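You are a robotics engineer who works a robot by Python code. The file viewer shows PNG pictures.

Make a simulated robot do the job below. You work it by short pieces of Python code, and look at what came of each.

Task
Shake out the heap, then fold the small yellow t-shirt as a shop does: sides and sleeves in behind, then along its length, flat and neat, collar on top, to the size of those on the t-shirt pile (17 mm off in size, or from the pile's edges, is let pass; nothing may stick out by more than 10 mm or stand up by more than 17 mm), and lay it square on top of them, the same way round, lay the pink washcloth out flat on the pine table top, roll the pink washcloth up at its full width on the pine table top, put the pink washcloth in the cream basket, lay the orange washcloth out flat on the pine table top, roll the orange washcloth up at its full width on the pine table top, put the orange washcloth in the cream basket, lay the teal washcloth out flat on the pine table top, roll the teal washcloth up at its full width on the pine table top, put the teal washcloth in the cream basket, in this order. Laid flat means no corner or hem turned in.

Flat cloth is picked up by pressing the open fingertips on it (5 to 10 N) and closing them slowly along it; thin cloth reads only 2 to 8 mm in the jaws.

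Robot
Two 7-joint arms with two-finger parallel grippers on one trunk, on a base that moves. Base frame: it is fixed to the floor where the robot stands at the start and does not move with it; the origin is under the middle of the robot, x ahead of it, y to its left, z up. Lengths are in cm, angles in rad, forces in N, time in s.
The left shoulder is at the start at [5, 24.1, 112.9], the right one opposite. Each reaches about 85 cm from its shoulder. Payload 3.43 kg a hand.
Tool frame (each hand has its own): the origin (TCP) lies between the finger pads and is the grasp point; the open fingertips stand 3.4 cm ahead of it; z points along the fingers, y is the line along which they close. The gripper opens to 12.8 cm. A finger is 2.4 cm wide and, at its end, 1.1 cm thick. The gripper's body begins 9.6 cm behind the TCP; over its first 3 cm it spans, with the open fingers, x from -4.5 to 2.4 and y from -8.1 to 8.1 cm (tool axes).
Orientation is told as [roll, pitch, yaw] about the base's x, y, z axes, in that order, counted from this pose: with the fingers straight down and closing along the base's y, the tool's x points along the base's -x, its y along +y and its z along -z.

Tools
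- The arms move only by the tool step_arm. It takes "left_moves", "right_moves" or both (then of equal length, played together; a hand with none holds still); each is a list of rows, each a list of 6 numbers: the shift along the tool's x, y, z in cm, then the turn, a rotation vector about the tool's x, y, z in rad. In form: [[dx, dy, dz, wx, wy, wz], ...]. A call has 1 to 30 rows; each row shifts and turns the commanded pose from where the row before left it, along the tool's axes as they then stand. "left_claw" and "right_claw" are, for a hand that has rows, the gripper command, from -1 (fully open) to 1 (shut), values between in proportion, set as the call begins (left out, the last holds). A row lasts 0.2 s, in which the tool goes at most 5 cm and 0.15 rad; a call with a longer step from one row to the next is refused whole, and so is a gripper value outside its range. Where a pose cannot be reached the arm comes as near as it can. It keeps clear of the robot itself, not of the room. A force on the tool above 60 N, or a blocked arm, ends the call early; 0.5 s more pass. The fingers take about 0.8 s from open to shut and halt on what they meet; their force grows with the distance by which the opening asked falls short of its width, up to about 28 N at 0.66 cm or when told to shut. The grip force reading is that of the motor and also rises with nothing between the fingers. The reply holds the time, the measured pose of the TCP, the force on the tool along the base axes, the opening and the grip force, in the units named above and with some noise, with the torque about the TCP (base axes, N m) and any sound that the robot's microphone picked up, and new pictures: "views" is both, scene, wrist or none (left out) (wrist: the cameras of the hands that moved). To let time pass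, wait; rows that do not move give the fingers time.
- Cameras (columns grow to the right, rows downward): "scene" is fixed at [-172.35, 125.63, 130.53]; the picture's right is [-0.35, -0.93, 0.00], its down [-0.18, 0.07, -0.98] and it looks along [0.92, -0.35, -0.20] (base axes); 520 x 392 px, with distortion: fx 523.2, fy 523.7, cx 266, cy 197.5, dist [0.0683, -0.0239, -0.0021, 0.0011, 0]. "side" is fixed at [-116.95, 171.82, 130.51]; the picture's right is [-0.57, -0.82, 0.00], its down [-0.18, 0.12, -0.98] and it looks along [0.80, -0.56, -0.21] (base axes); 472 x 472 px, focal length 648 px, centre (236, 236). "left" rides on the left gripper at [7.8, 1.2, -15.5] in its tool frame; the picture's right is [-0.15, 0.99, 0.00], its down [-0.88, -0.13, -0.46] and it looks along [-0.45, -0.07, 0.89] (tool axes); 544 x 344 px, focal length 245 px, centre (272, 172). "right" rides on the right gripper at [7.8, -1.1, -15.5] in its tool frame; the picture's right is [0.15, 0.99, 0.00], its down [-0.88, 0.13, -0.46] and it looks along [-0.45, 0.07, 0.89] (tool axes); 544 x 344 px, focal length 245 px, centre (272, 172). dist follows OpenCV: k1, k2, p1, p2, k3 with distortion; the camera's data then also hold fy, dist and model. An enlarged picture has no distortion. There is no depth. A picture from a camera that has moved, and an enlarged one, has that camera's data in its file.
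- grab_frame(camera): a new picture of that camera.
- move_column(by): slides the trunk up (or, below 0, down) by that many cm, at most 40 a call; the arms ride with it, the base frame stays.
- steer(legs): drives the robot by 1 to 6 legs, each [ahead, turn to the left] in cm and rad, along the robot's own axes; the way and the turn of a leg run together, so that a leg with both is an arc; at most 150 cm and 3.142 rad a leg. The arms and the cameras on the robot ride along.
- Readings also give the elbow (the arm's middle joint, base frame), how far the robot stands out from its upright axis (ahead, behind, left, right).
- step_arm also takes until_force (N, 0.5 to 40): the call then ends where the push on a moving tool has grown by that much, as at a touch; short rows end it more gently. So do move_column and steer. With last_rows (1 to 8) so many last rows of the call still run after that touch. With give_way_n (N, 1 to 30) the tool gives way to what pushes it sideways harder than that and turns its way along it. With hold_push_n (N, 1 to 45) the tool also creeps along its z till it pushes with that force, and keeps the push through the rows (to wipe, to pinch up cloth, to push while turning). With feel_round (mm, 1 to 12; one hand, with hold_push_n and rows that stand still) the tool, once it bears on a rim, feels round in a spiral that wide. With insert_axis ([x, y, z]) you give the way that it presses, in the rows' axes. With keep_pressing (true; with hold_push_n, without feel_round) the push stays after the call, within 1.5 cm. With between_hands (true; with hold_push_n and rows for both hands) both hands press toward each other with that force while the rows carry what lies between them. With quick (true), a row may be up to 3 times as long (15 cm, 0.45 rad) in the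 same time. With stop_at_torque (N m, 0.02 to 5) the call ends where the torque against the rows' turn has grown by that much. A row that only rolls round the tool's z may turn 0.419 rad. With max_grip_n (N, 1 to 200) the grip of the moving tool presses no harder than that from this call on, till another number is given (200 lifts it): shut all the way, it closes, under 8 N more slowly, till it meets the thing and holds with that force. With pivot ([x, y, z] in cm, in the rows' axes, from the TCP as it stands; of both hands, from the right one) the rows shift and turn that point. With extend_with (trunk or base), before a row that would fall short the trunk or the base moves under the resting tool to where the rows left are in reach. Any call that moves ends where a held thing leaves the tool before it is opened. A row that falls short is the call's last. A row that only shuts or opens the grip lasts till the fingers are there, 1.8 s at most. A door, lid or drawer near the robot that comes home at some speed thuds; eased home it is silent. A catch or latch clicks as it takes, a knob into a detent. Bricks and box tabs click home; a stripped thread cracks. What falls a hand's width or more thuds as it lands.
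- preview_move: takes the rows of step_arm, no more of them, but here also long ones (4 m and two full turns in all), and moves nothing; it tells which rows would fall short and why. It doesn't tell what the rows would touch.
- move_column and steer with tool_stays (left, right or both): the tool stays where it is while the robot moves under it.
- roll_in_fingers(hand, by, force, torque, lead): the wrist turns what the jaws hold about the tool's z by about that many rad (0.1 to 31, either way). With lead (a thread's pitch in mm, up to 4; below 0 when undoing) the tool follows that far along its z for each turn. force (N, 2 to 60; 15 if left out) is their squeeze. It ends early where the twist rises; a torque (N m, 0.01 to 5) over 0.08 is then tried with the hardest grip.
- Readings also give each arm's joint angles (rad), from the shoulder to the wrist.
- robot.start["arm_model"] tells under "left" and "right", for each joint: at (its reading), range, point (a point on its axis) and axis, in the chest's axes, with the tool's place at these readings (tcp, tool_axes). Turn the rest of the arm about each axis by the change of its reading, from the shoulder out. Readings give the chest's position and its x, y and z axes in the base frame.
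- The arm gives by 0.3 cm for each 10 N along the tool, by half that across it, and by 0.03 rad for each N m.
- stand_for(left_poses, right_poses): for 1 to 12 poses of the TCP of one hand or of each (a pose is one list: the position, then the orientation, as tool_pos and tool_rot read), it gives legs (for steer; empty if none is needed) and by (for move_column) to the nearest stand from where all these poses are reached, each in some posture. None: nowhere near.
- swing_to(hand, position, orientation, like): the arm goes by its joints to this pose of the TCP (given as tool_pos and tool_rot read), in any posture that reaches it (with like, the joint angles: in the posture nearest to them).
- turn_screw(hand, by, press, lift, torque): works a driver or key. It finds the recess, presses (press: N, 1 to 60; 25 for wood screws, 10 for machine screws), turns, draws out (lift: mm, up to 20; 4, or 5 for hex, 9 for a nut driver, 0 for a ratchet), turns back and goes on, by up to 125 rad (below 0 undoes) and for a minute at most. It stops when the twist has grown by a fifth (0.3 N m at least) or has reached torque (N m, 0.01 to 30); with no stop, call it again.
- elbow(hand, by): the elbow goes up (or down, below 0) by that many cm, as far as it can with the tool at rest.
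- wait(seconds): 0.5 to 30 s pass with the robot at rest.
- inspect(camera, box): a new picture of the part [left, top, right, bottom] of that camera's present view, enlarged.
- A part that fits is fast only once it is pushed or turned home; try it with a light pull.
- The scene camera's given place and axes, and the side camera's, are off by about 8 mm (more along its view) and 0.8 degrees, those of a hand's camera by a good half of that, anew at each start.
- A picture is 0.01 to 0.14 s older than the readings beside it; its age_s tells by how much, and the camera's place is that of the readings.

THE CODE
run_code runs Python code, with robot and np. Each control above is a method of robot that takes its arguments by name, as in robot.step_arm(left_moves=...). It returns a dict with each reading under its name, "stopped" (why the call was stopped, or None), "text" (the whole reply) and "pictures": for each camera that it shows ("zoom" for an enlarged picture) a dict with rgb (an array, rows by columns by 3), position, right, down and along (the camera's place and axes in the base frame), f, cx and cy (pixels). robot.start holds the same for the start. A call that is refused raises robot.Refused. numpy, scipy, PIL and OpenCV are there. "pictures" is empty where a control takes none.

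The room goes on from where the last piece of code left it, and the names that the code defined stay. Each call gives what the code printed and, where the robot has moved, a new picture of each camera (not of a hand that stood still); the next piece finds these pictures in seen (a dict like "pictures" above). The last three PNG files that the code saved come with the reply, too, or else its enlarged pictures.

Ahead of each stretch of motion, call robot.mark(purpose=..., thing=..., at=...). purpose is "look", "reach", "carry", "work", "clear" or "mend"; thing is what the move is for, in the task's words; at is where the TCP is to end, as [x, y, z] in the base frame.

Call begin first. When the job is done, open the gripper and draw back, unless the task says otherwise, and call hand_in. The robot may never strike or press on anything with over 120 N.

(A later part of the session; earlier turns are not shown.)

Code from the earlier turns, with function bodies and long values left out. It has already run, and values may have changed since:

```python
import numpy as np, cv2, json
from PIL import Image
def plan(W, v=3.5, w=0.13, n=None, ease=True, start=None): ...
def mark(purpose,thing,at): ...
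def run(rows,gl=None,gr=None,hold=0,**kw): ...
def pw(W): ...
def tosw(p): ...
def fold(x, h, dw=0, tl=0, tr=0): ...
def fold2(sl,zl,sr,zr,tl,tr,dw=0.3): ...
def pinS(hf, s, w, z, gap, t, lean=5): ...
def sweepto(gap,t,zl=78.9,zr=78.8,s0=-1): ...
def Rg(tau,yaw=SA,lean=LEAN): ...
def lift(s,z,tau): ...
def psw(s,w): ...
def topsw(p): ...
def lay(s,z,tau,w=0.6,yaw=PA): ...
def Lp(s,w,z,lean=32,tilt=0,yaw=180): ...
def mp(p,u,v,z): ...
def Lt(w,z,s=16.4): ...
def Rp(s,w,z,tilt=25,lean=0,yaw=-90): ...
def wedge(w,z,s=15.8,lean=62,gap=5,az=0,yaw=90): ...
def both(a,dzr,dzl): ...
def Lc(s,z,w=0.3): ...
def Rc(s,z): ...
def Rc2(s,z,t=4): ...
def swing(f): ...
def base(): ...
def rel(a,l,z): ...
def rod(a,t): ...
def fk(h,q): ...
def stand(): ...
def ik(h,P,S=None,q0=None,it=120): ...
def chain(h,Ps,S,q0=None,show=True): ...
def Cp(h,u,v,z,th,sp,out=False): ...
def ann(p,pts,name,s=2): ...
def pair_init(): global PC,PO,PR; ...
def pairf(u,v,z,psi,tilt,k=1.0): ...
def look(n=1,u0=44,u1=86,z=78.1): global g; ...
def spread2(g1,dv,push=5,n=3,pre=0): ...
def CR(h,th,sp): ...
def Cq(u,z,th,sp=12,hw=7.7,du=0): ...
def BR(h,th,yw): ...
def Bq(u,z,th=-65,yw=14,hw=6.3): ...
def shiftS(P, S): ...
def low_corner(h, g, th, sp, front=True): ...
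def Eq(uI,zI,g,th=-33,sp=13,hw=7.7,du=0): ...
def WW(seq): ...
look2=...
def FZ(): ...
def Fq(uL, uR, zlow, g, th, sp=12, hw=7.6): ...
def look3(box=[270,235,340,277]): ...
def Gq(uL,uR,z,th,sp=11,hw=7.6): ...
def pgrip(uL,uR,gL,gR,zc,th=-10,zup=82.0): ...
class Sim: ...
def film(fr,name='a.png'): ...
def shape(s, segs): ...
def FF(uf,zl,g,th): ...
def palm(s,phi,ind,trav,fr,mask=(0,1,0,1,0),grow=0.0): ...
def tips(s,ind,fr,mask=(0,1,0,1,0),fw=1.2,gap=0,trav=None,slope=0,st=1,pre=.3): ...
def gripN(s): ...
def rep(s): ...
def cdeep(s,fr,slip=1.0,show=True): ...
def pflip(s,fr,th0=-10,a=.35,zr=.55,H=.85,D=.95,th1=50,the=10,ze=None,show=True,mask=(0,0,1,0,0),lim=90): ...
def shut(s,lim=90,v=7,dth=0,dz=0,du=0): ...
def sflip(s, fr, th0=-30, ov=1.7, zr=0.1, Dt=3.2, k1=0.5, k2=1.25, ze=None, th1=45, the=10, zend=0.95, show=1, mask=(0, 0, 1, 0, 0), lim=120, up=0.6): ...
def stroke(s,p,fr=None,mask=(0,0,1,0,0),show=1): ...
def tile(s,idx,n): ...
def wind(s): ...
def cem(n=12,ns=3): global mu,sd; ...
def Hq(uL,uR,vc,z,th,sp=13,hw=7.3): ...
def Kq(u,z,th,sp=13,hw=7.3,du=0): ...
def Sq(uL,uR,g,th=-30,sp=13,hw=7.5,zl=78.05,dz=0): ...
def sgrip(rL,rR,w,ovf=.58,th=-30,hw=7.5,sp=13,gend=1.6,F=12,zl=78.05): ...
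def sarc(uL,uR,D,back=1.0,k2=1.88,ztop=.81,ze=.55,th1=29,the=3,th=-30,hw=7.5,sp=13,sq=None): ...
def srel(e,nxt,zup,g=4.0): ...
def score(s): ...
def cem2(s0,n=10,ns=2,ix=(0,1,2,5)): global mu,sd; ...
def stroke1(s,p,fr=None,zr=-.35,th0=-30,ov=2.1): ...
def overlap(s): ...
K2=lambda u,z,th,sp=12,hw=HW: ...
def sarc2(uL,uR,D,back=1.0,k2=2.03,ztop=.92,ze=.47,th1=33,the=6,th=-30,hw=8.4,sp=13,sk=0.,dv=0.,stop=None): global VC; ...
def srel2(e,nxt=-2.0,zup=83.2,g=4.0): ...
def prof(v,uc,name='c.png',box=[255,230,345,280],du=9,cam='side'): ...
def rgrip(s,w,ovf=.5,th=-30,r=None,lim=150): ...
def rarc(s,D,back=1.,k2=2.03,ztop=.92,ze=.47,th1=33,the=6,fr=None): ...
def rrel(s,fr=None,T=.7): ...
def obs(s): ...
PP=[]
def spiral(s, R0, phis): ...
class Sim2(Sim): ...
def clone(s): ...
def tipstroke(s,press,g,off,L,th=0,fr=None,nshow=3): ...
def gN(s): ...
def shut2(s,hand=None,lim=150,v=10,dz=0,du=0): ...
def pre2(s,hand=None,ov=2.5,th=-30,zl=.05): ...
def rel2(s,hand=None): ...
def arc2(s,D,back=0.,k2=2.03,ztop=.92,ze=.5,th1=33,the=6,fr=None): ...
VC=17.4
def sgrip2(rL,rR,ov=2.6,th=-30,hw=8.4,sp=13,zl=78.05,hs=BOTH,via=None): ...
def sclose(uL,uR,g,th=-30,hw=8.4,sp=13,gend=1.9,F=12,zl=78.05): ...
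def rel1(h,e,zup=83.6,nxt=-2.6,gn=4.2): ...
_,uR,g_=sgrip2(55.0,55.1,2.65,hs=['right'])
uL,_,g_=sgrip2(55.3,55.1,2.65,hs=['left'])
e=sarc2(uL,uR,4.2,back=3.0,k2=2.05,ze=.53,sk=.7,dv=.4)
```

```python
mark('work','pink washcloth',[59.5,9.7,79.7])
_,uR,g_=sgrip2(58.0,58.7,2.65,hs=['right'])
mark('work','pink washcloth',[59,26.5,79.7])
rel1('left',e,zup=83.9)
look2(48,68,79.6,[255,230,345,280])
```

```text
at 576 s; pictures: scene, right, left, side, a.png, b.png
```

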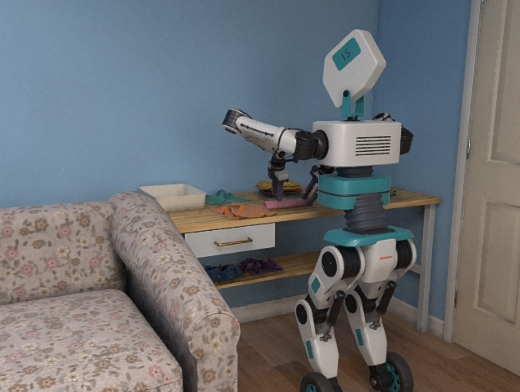

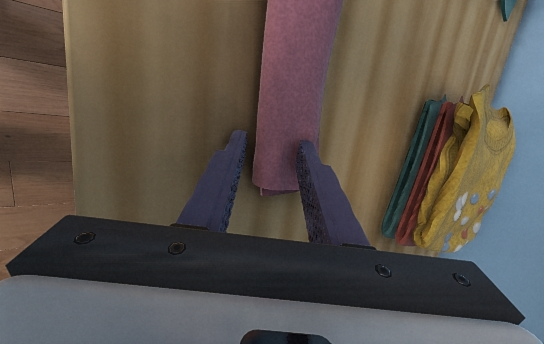

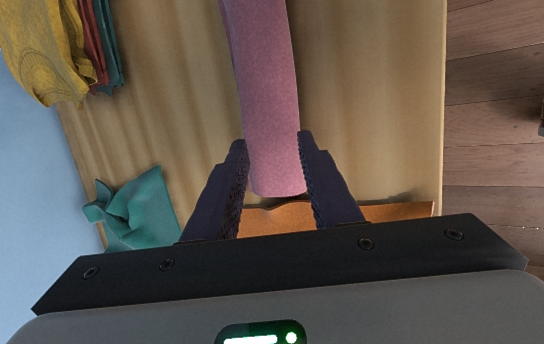

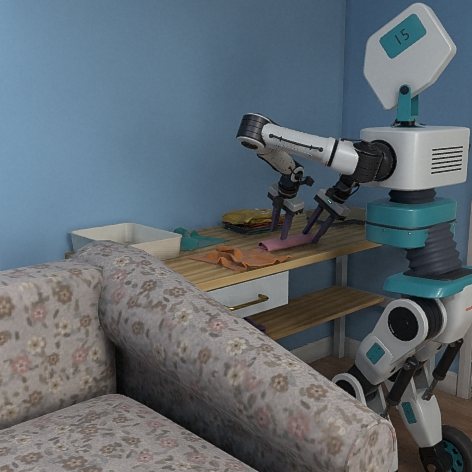

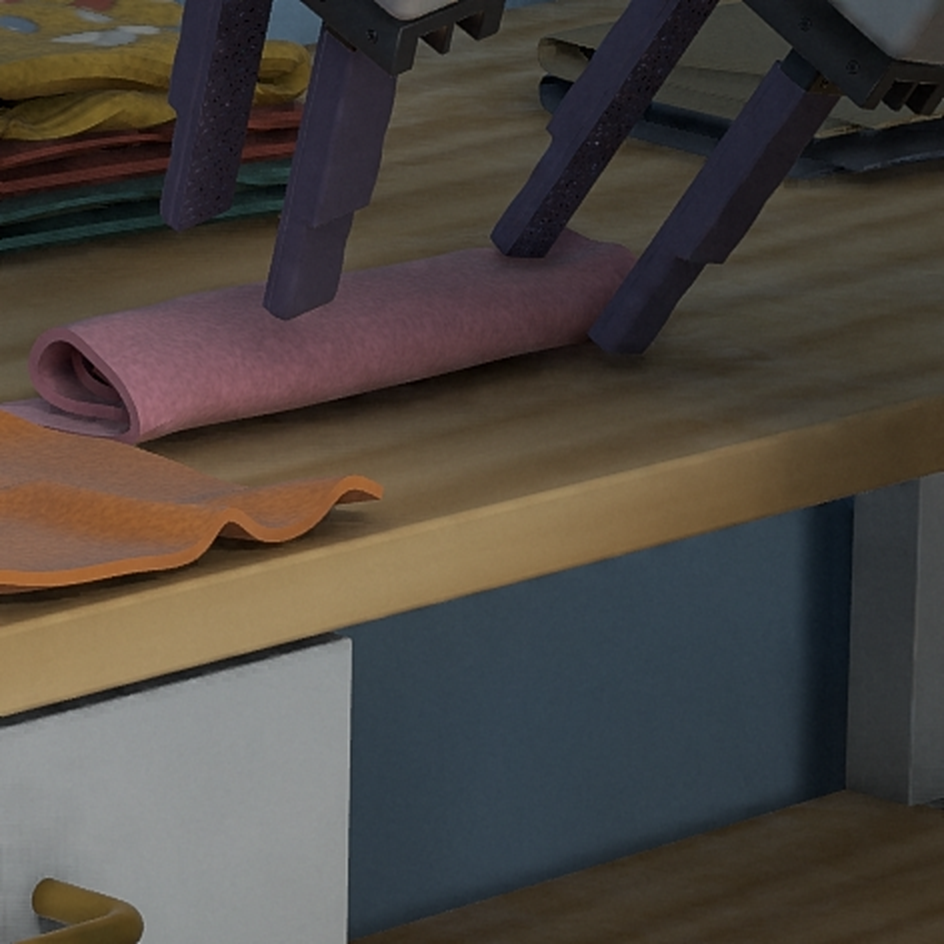

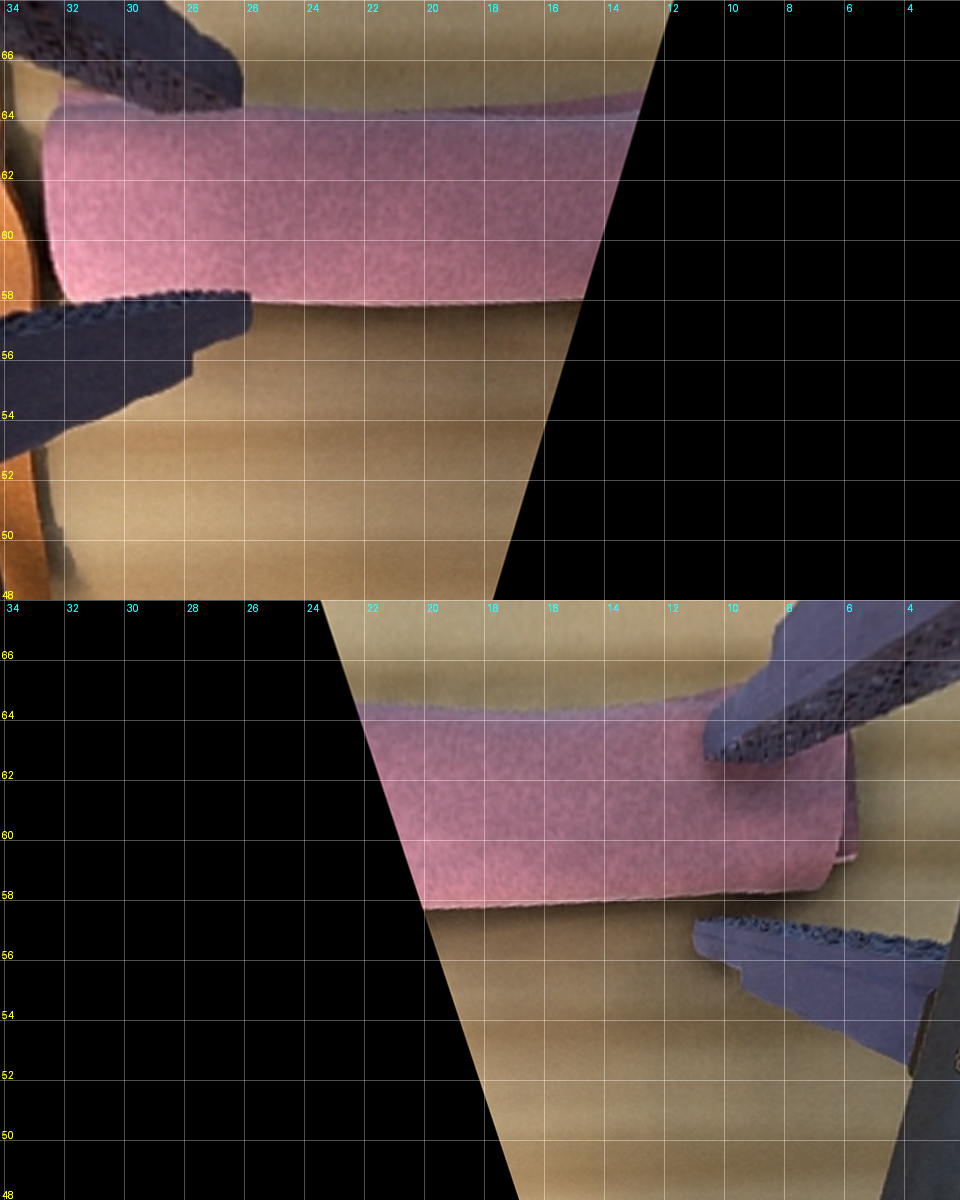

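```python
mark('work','pink washcloth',[64.5,26.3,80.5])
uL,_,g_=sgrip2(58.3,58.7,2.65,hs=['left'])
sclose(uL,uR,g_,F=16,gend=2.0)
look3([245,225,335,275])
```

```text
grip [[-0.9, 1.4], [-0.3, 2.1], [2.2, 3.2], [2.4, 6.0]] [0.84, 1.18]
at 580 s; pictures: scene, right, left, side, a.png, b.png
```

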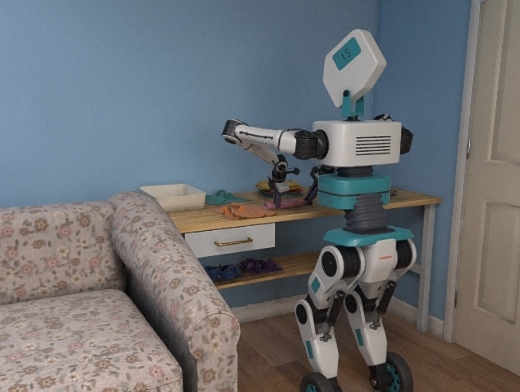

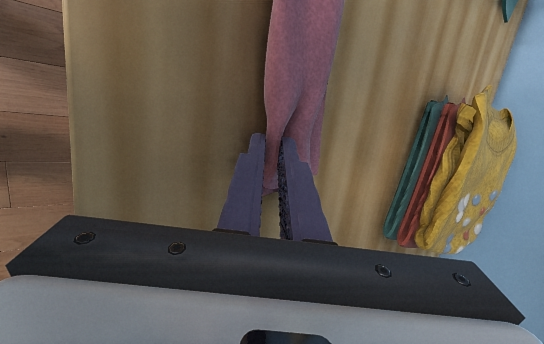

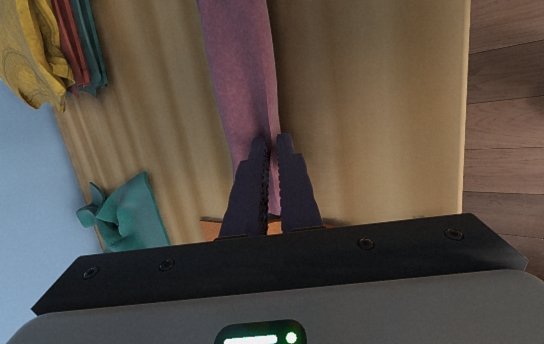

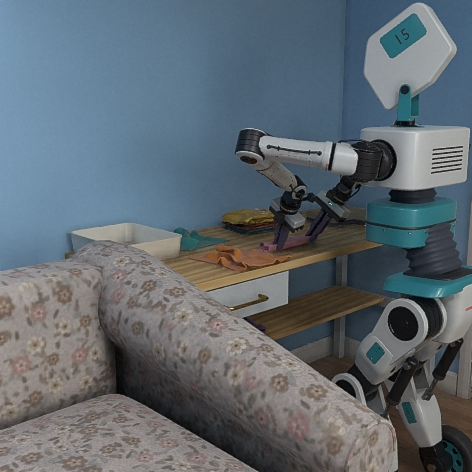

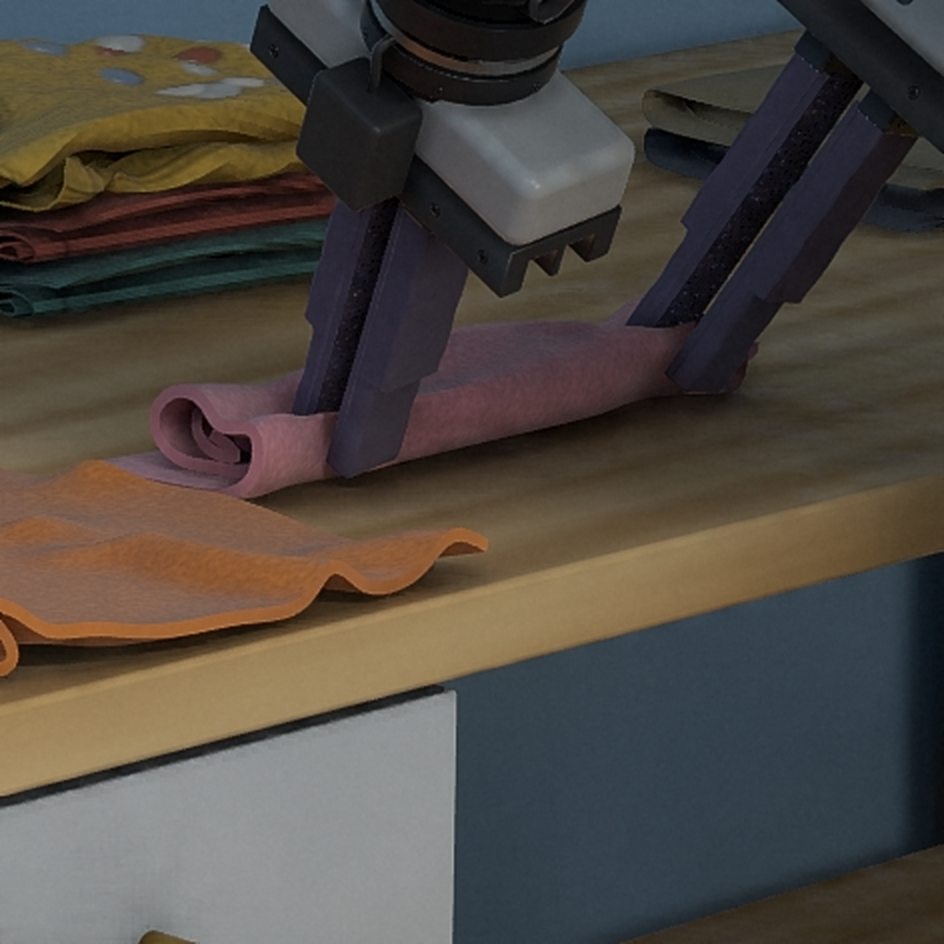

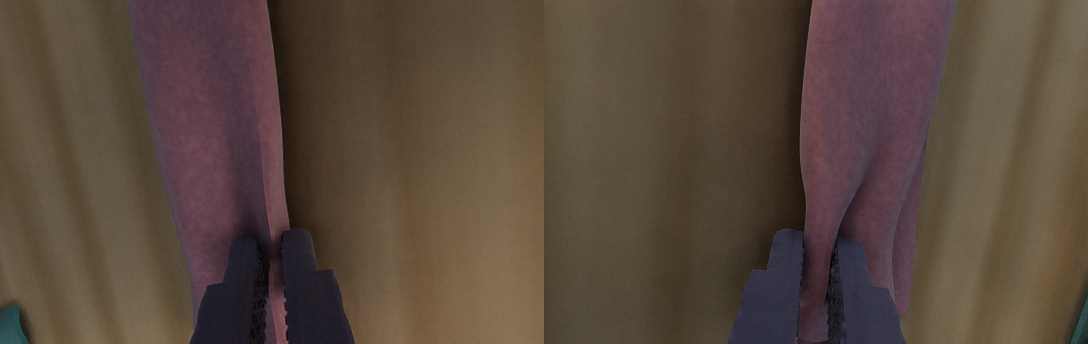

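```python
e=sarc2(uL,uR,4.55,back=4.0,k2=2.07,ztop=.9,ze=.52,th1=30,sk=.2,dv=-.3);print(e)
look2(50,70,79.6,[245,225,335,275])
```

```text
arc 17 [7.5, 6.3] [0.63, 0.92]
[64.4435, 65.0435, 17.849999999999998, 80.446, 6, 13, 8.4]
at 584 s; pictures: scene, right, left, side, a.png, b.png
```

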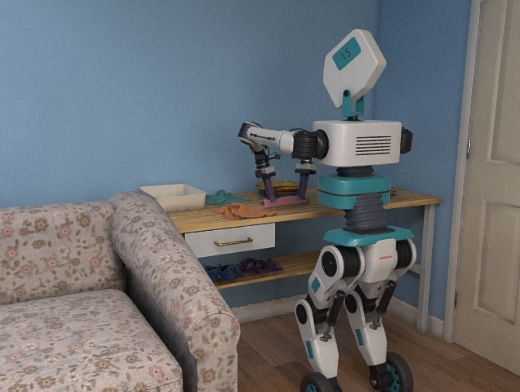

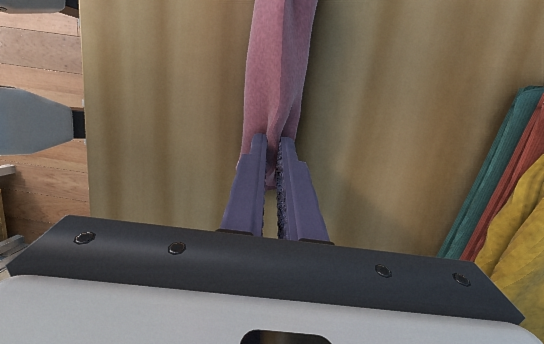

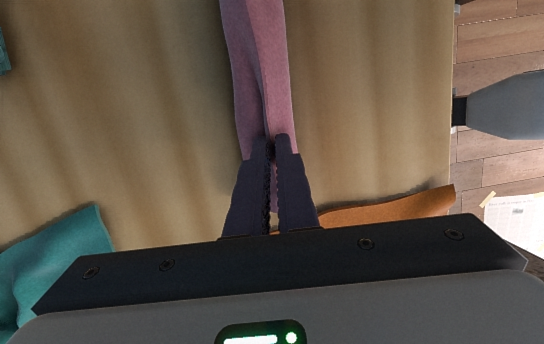

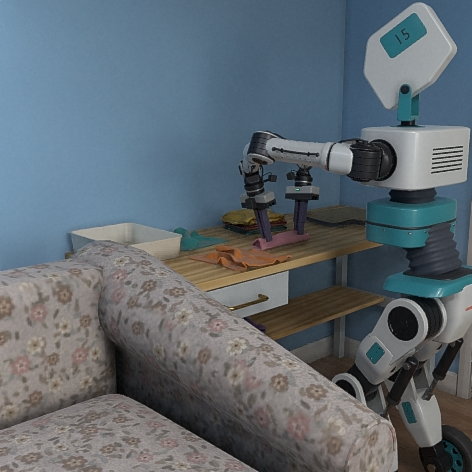

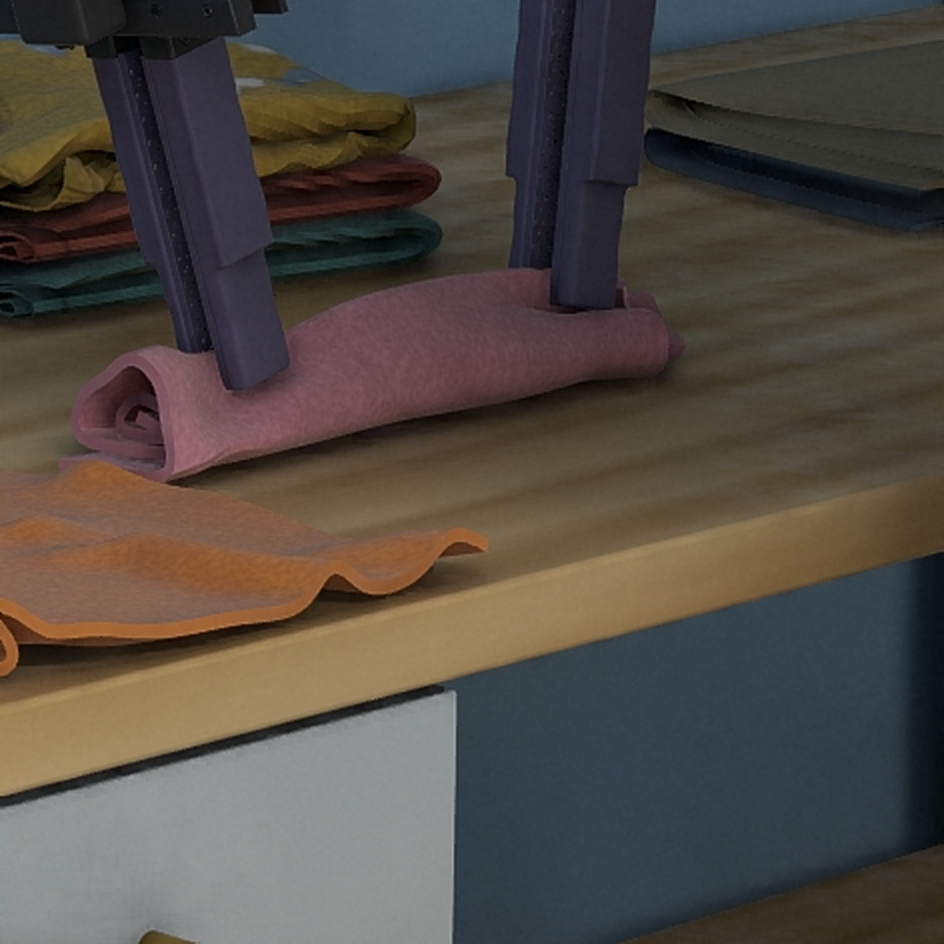

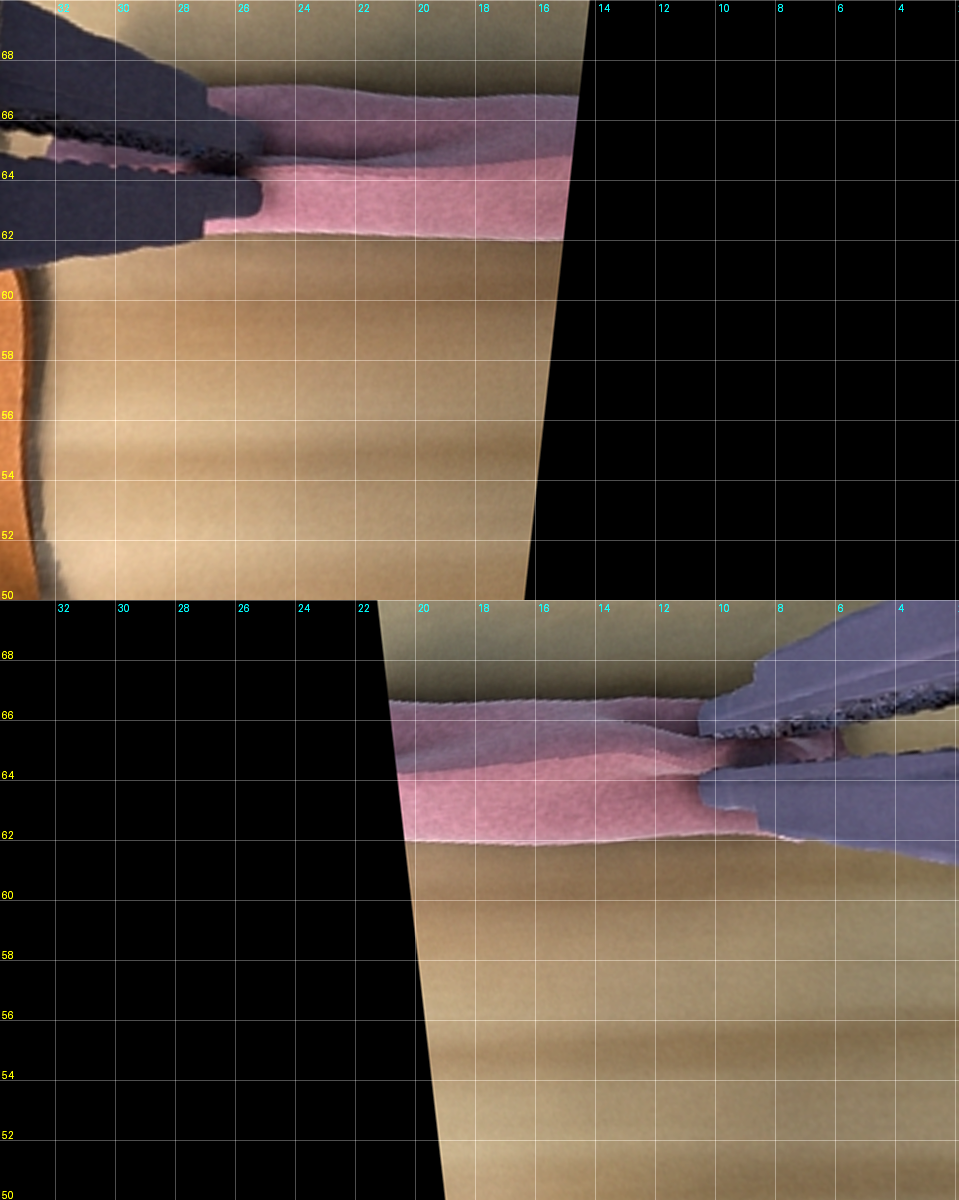

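```python
PE3=[dict(PP[i],mt=m) for i,m in zip([39,35,37,19,31,38],[.3,.25,.3,.35,.25,.2])]
s=Sim2(PE3);spiral(s,2.3,[-150]*6);s.X=s.X;s.put((3.5,3.0,.5,0));s.f[:,0]=2.5;s.f[:,1]=5;s.move((2.5,3.6,.5,0));s.rest(.5)
fr=[s.pic()];s.put((0,20,0,0));pre2(s,ov=2.9);shut2(s,dz=-.21);fr.append(s.pic());arc2(s,4.55,back=3,k2=2.07,ztop=.9,ze=.52,th1=30);fr.append(s.pic());sB=clone(s)
for zl,th,ze,fw in [(3.9,42,1.7,2.0),(3.4,42,1.4,3.5)]:
    s=clone(sB);u,z,g,t=s.f.T.copy();s.move((u-3,zl,g,20),(u-6,zl,g,th),v=9);fr.append(s.pic());s.move((u-6+fw,ze,g,th),v=9);fr.append(s.pic())
    u,z,g,t=s.f.T.copy();s.move((u+.3,z+.8,g+2,th),(u+3,z+3.5,g+2,th),v=9);s.put((0,20,0,0));s.rest(.7);fr.append(s.pic())
s=clone(sB);rel2(s);s.rest(.5);fr.append(s.pic())
Image.fromarray(np.vstack(fr)).save('c.png')
```

```text
at 584 s; pictures: c.png
```

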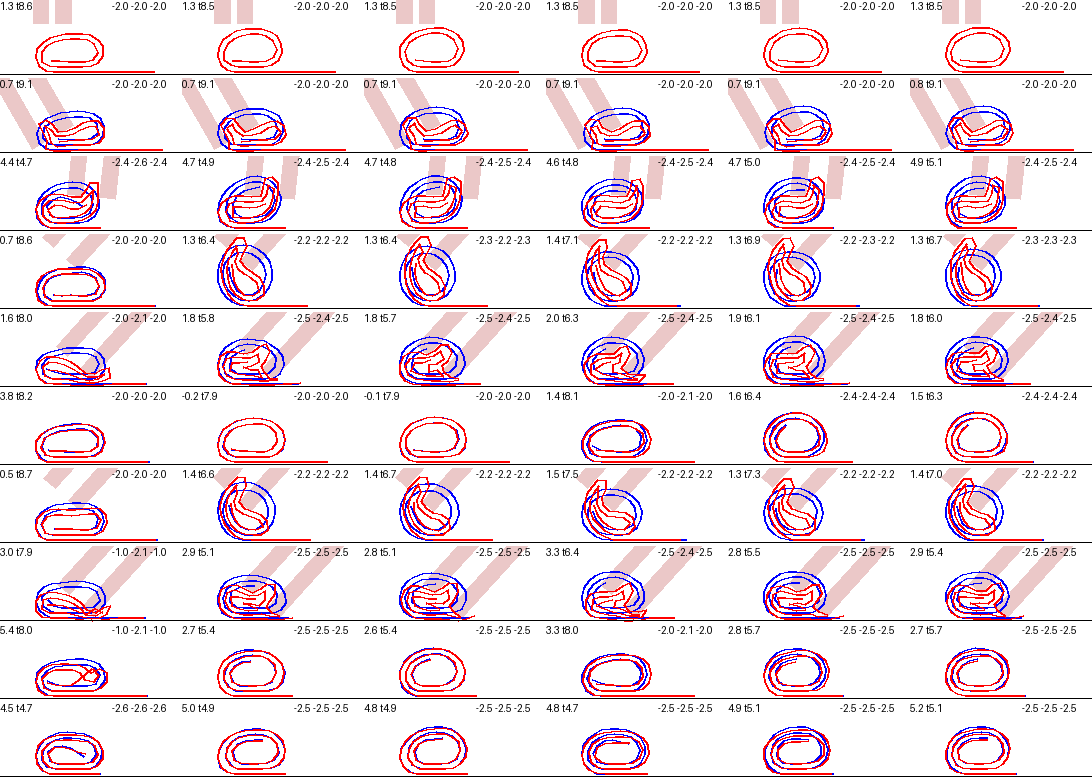

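```python
mark('work','pink washcloth',[64,9.4,84.4])
uL,uR,_,z,the,sp,hw=e;H=lambda h,*a:{h:Hq(*a)[h]}
run(plan(WW([H('right',uL+.7,uR+.7,VC,z+.4,3,sp,hw)]),n=2,ease=False),gr=2.6,max_grip_n=200)
run(plan(WW([H('right',uL+.8,uR+.8,VC,83.6,-5,sp,hw),H('right',uL-1,uR-1,VC,84.6,-20,sp,hw)]),v=1.8,w=.145))
look2(54,74,79.6,[245,225,335,275]);prof(31.5,64,box=[240,230,300,265],du=7)
```

```text
at 586 s; pictures: scene, right, side, a.png, b.png, c.png
```

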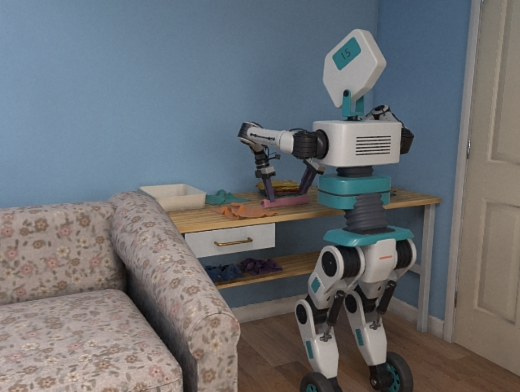

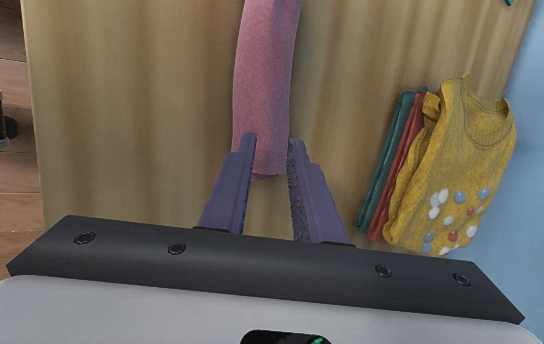

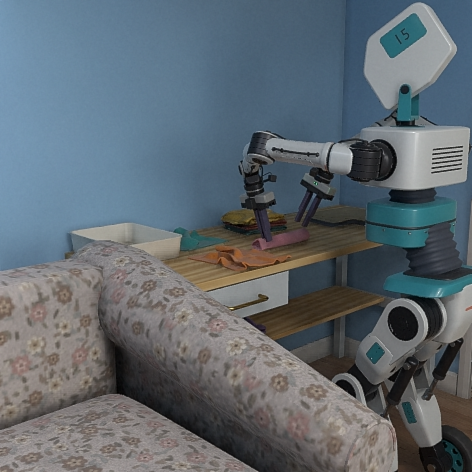

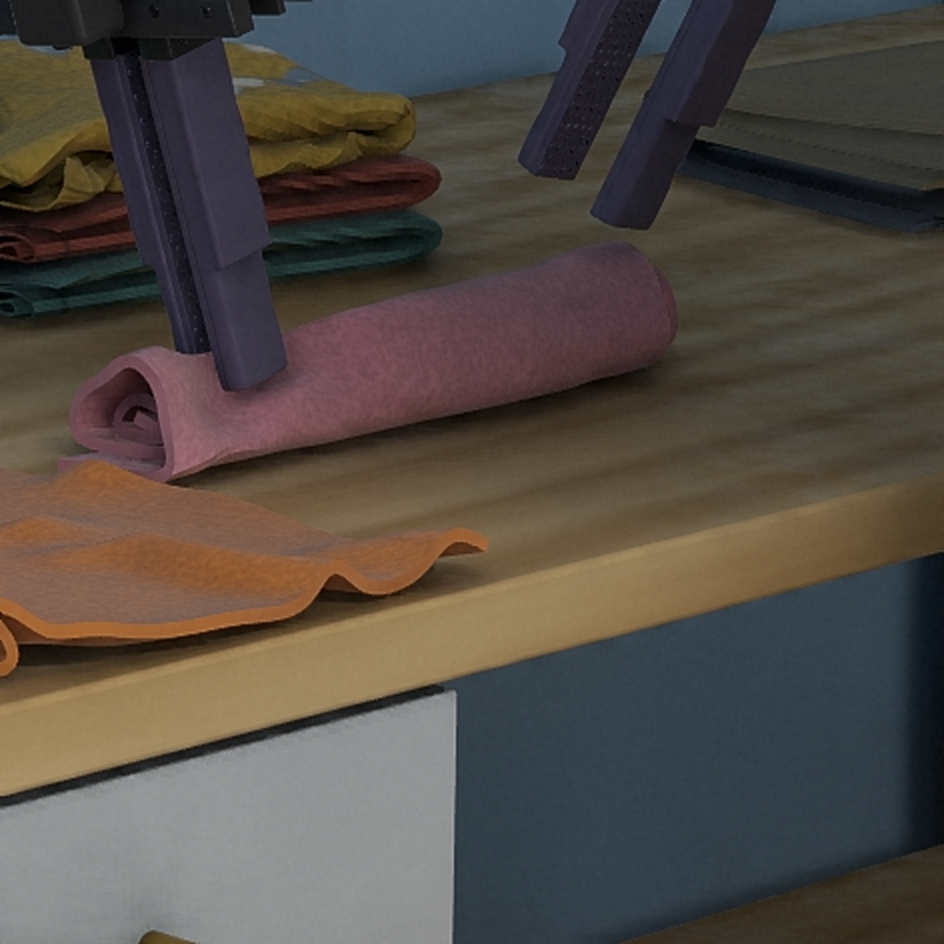

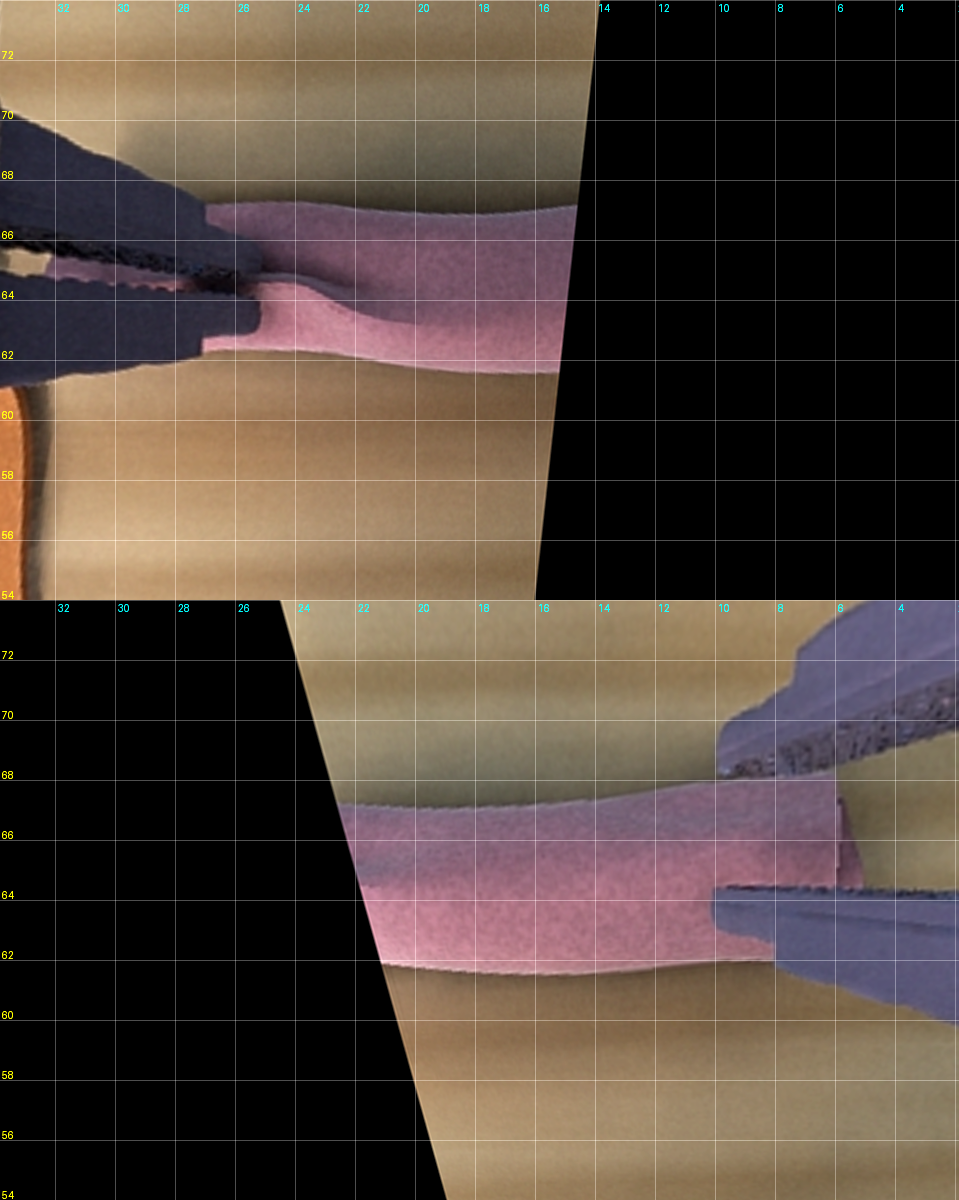

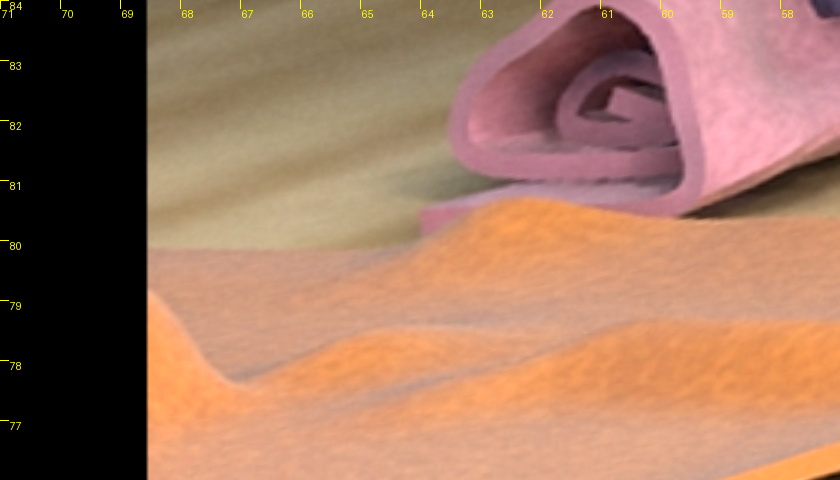

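```python
s=clone(sB);rel2(s);s.rest(.3);sC=clone(s);fr=[s.pic()]
for press,g,off,L in [(.8,.6,.2,6),(1.3,.6,.2,6)]:
    s=clone(sC);tipstroke(s,press,g,off,L,fr=fr,nshow=2);u,z,g,t=s.f.T.copy();s.move((u+.3,z+2.5,g,t));s.rest(.6);fr.append(s.pic())
s=clone(sC);pre2(s,ov=2.9);shut2(s,dz=-.21);arc2(s,4.3,back=0,k2=1.7,ztop=.78,ze=.55,th1=20);fr.append(s.pic());rel2(s);s.rest(.4);fr.append(s.pic())
Image.fromarray(np.vstack(fr)).save('c.png')
```

```text
at 586 s; pictures: c.png
```

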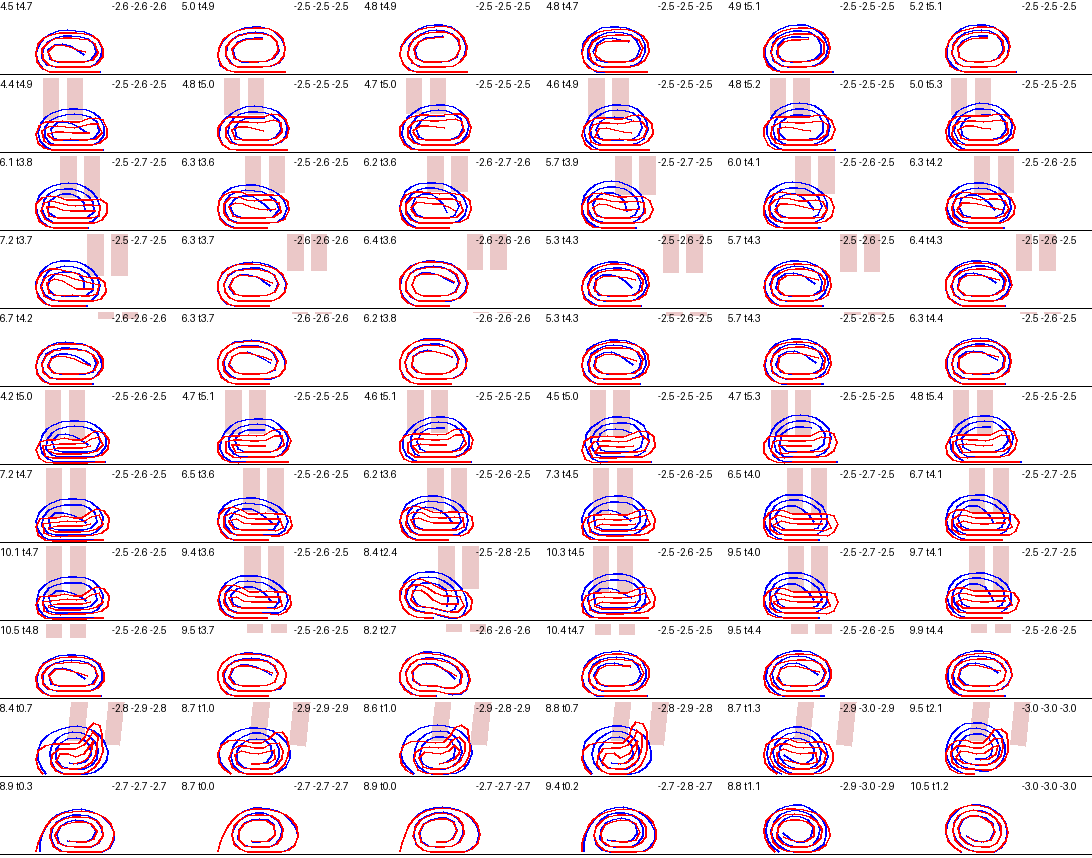

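```python
mark('work','pink washcloth',[63,9.4,79.7])
_,uR,g_=sgrip2(62.3,62.3,2.65,hs=['right'])
mark('work','pink washcloth',[63,26.2,79.7])
e2=list(e);e2[0]-=.2;e2[3]+=.2
rel1('left',e2,zup=84.5,nxt=-1.5)
look2(54,74,79.6,[245,225,335,275])
```

```text
at 591 s; pictures: scene, right, left, side, a.png, b.png
```

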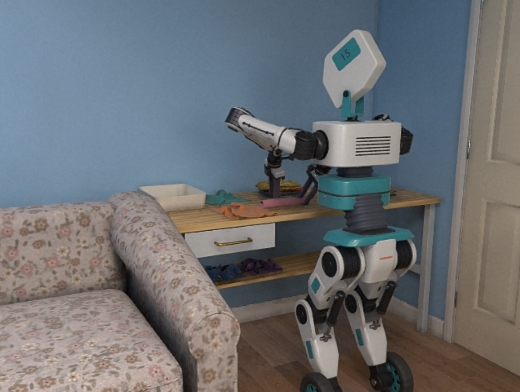

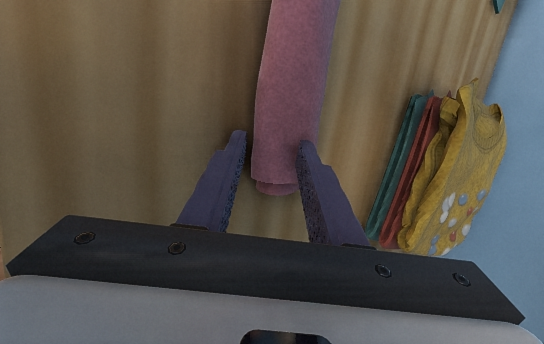

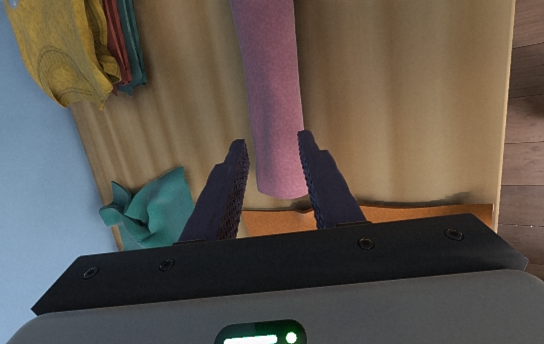

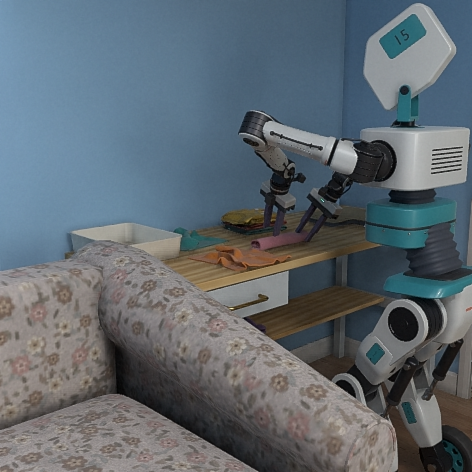

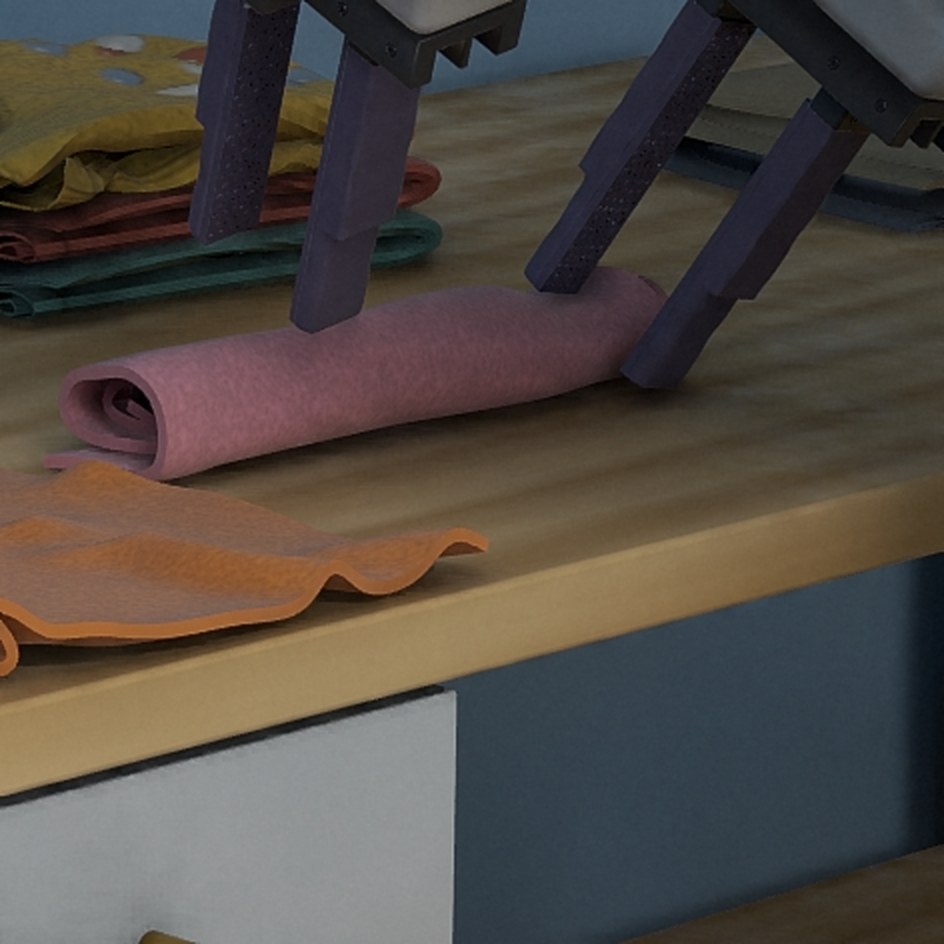

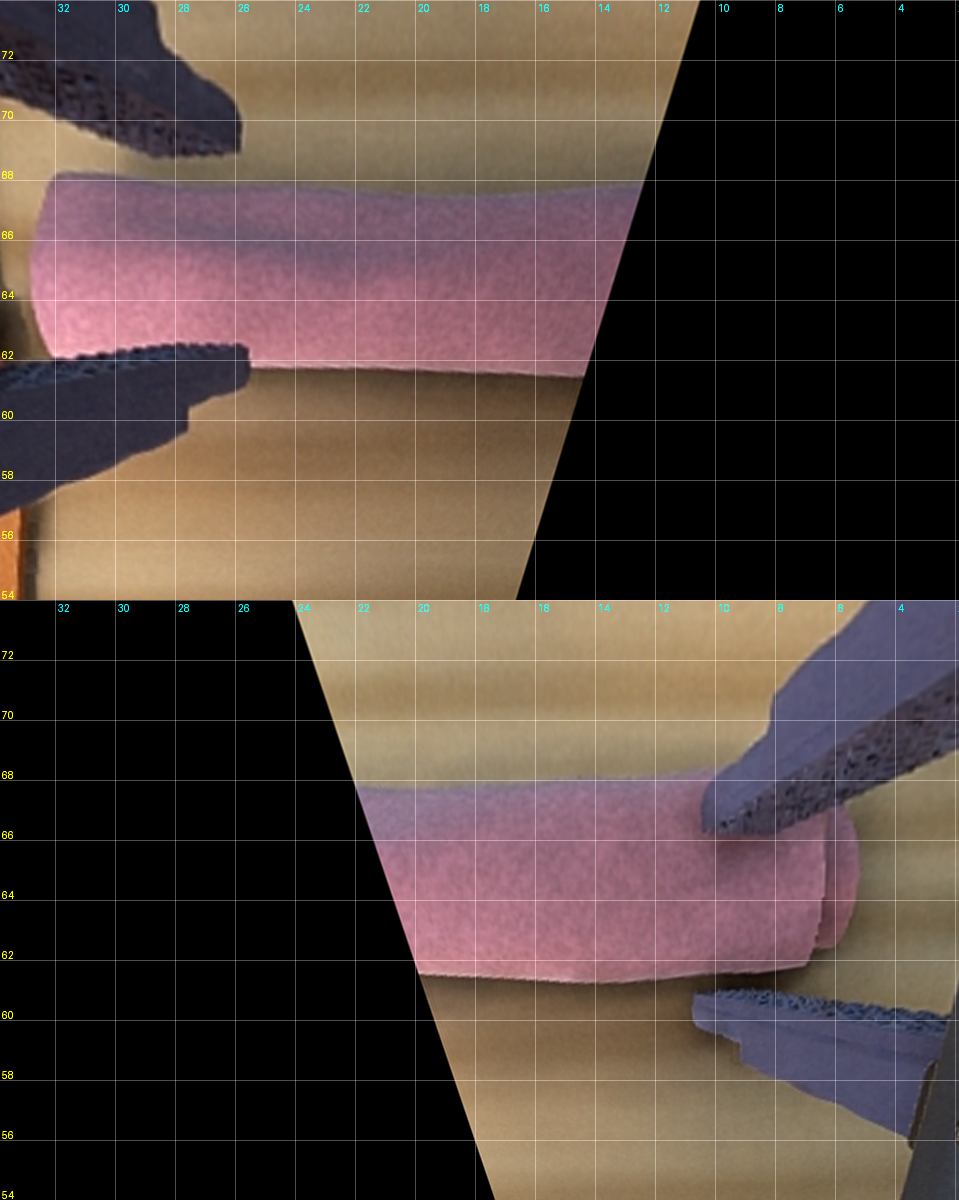

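```python
mark('work','pink washcloth',[68,26.2,80.5])
uL,_,g_=sgrip2(62.2,62.3,2.65,hs=['left'])
sclose(uL,uR,g_,F=16,gend=2.0)
e=sarc2(uL,uR,4.3,back=2.5,k2=1.8,ztop=.8,ze=.55,th1=16,the=4);print(e)
look2(56,76,79.6,[235,222,325,272])
```

```text
STOP stopped in row 2 (right hand): the held thing left the tool; the commanded pose is now the measured one
['stopped in row 2 (right hand): the held thing left the tool; the commanded pose is now the measured one']
grip [[-0.1, 1.0], [0.1, 1.1], [0.8, 4.2], [5.6, 7.2]] [1.26, 1.34]
arc 12 [7.0, 7.9] [1.01, 1.05]
[68.265, 68.365, 17.849999999999998, 80.445, 4, 13, 8.4]
at 600 s; pictures: scene, right, left, side, a.png, b.png
```

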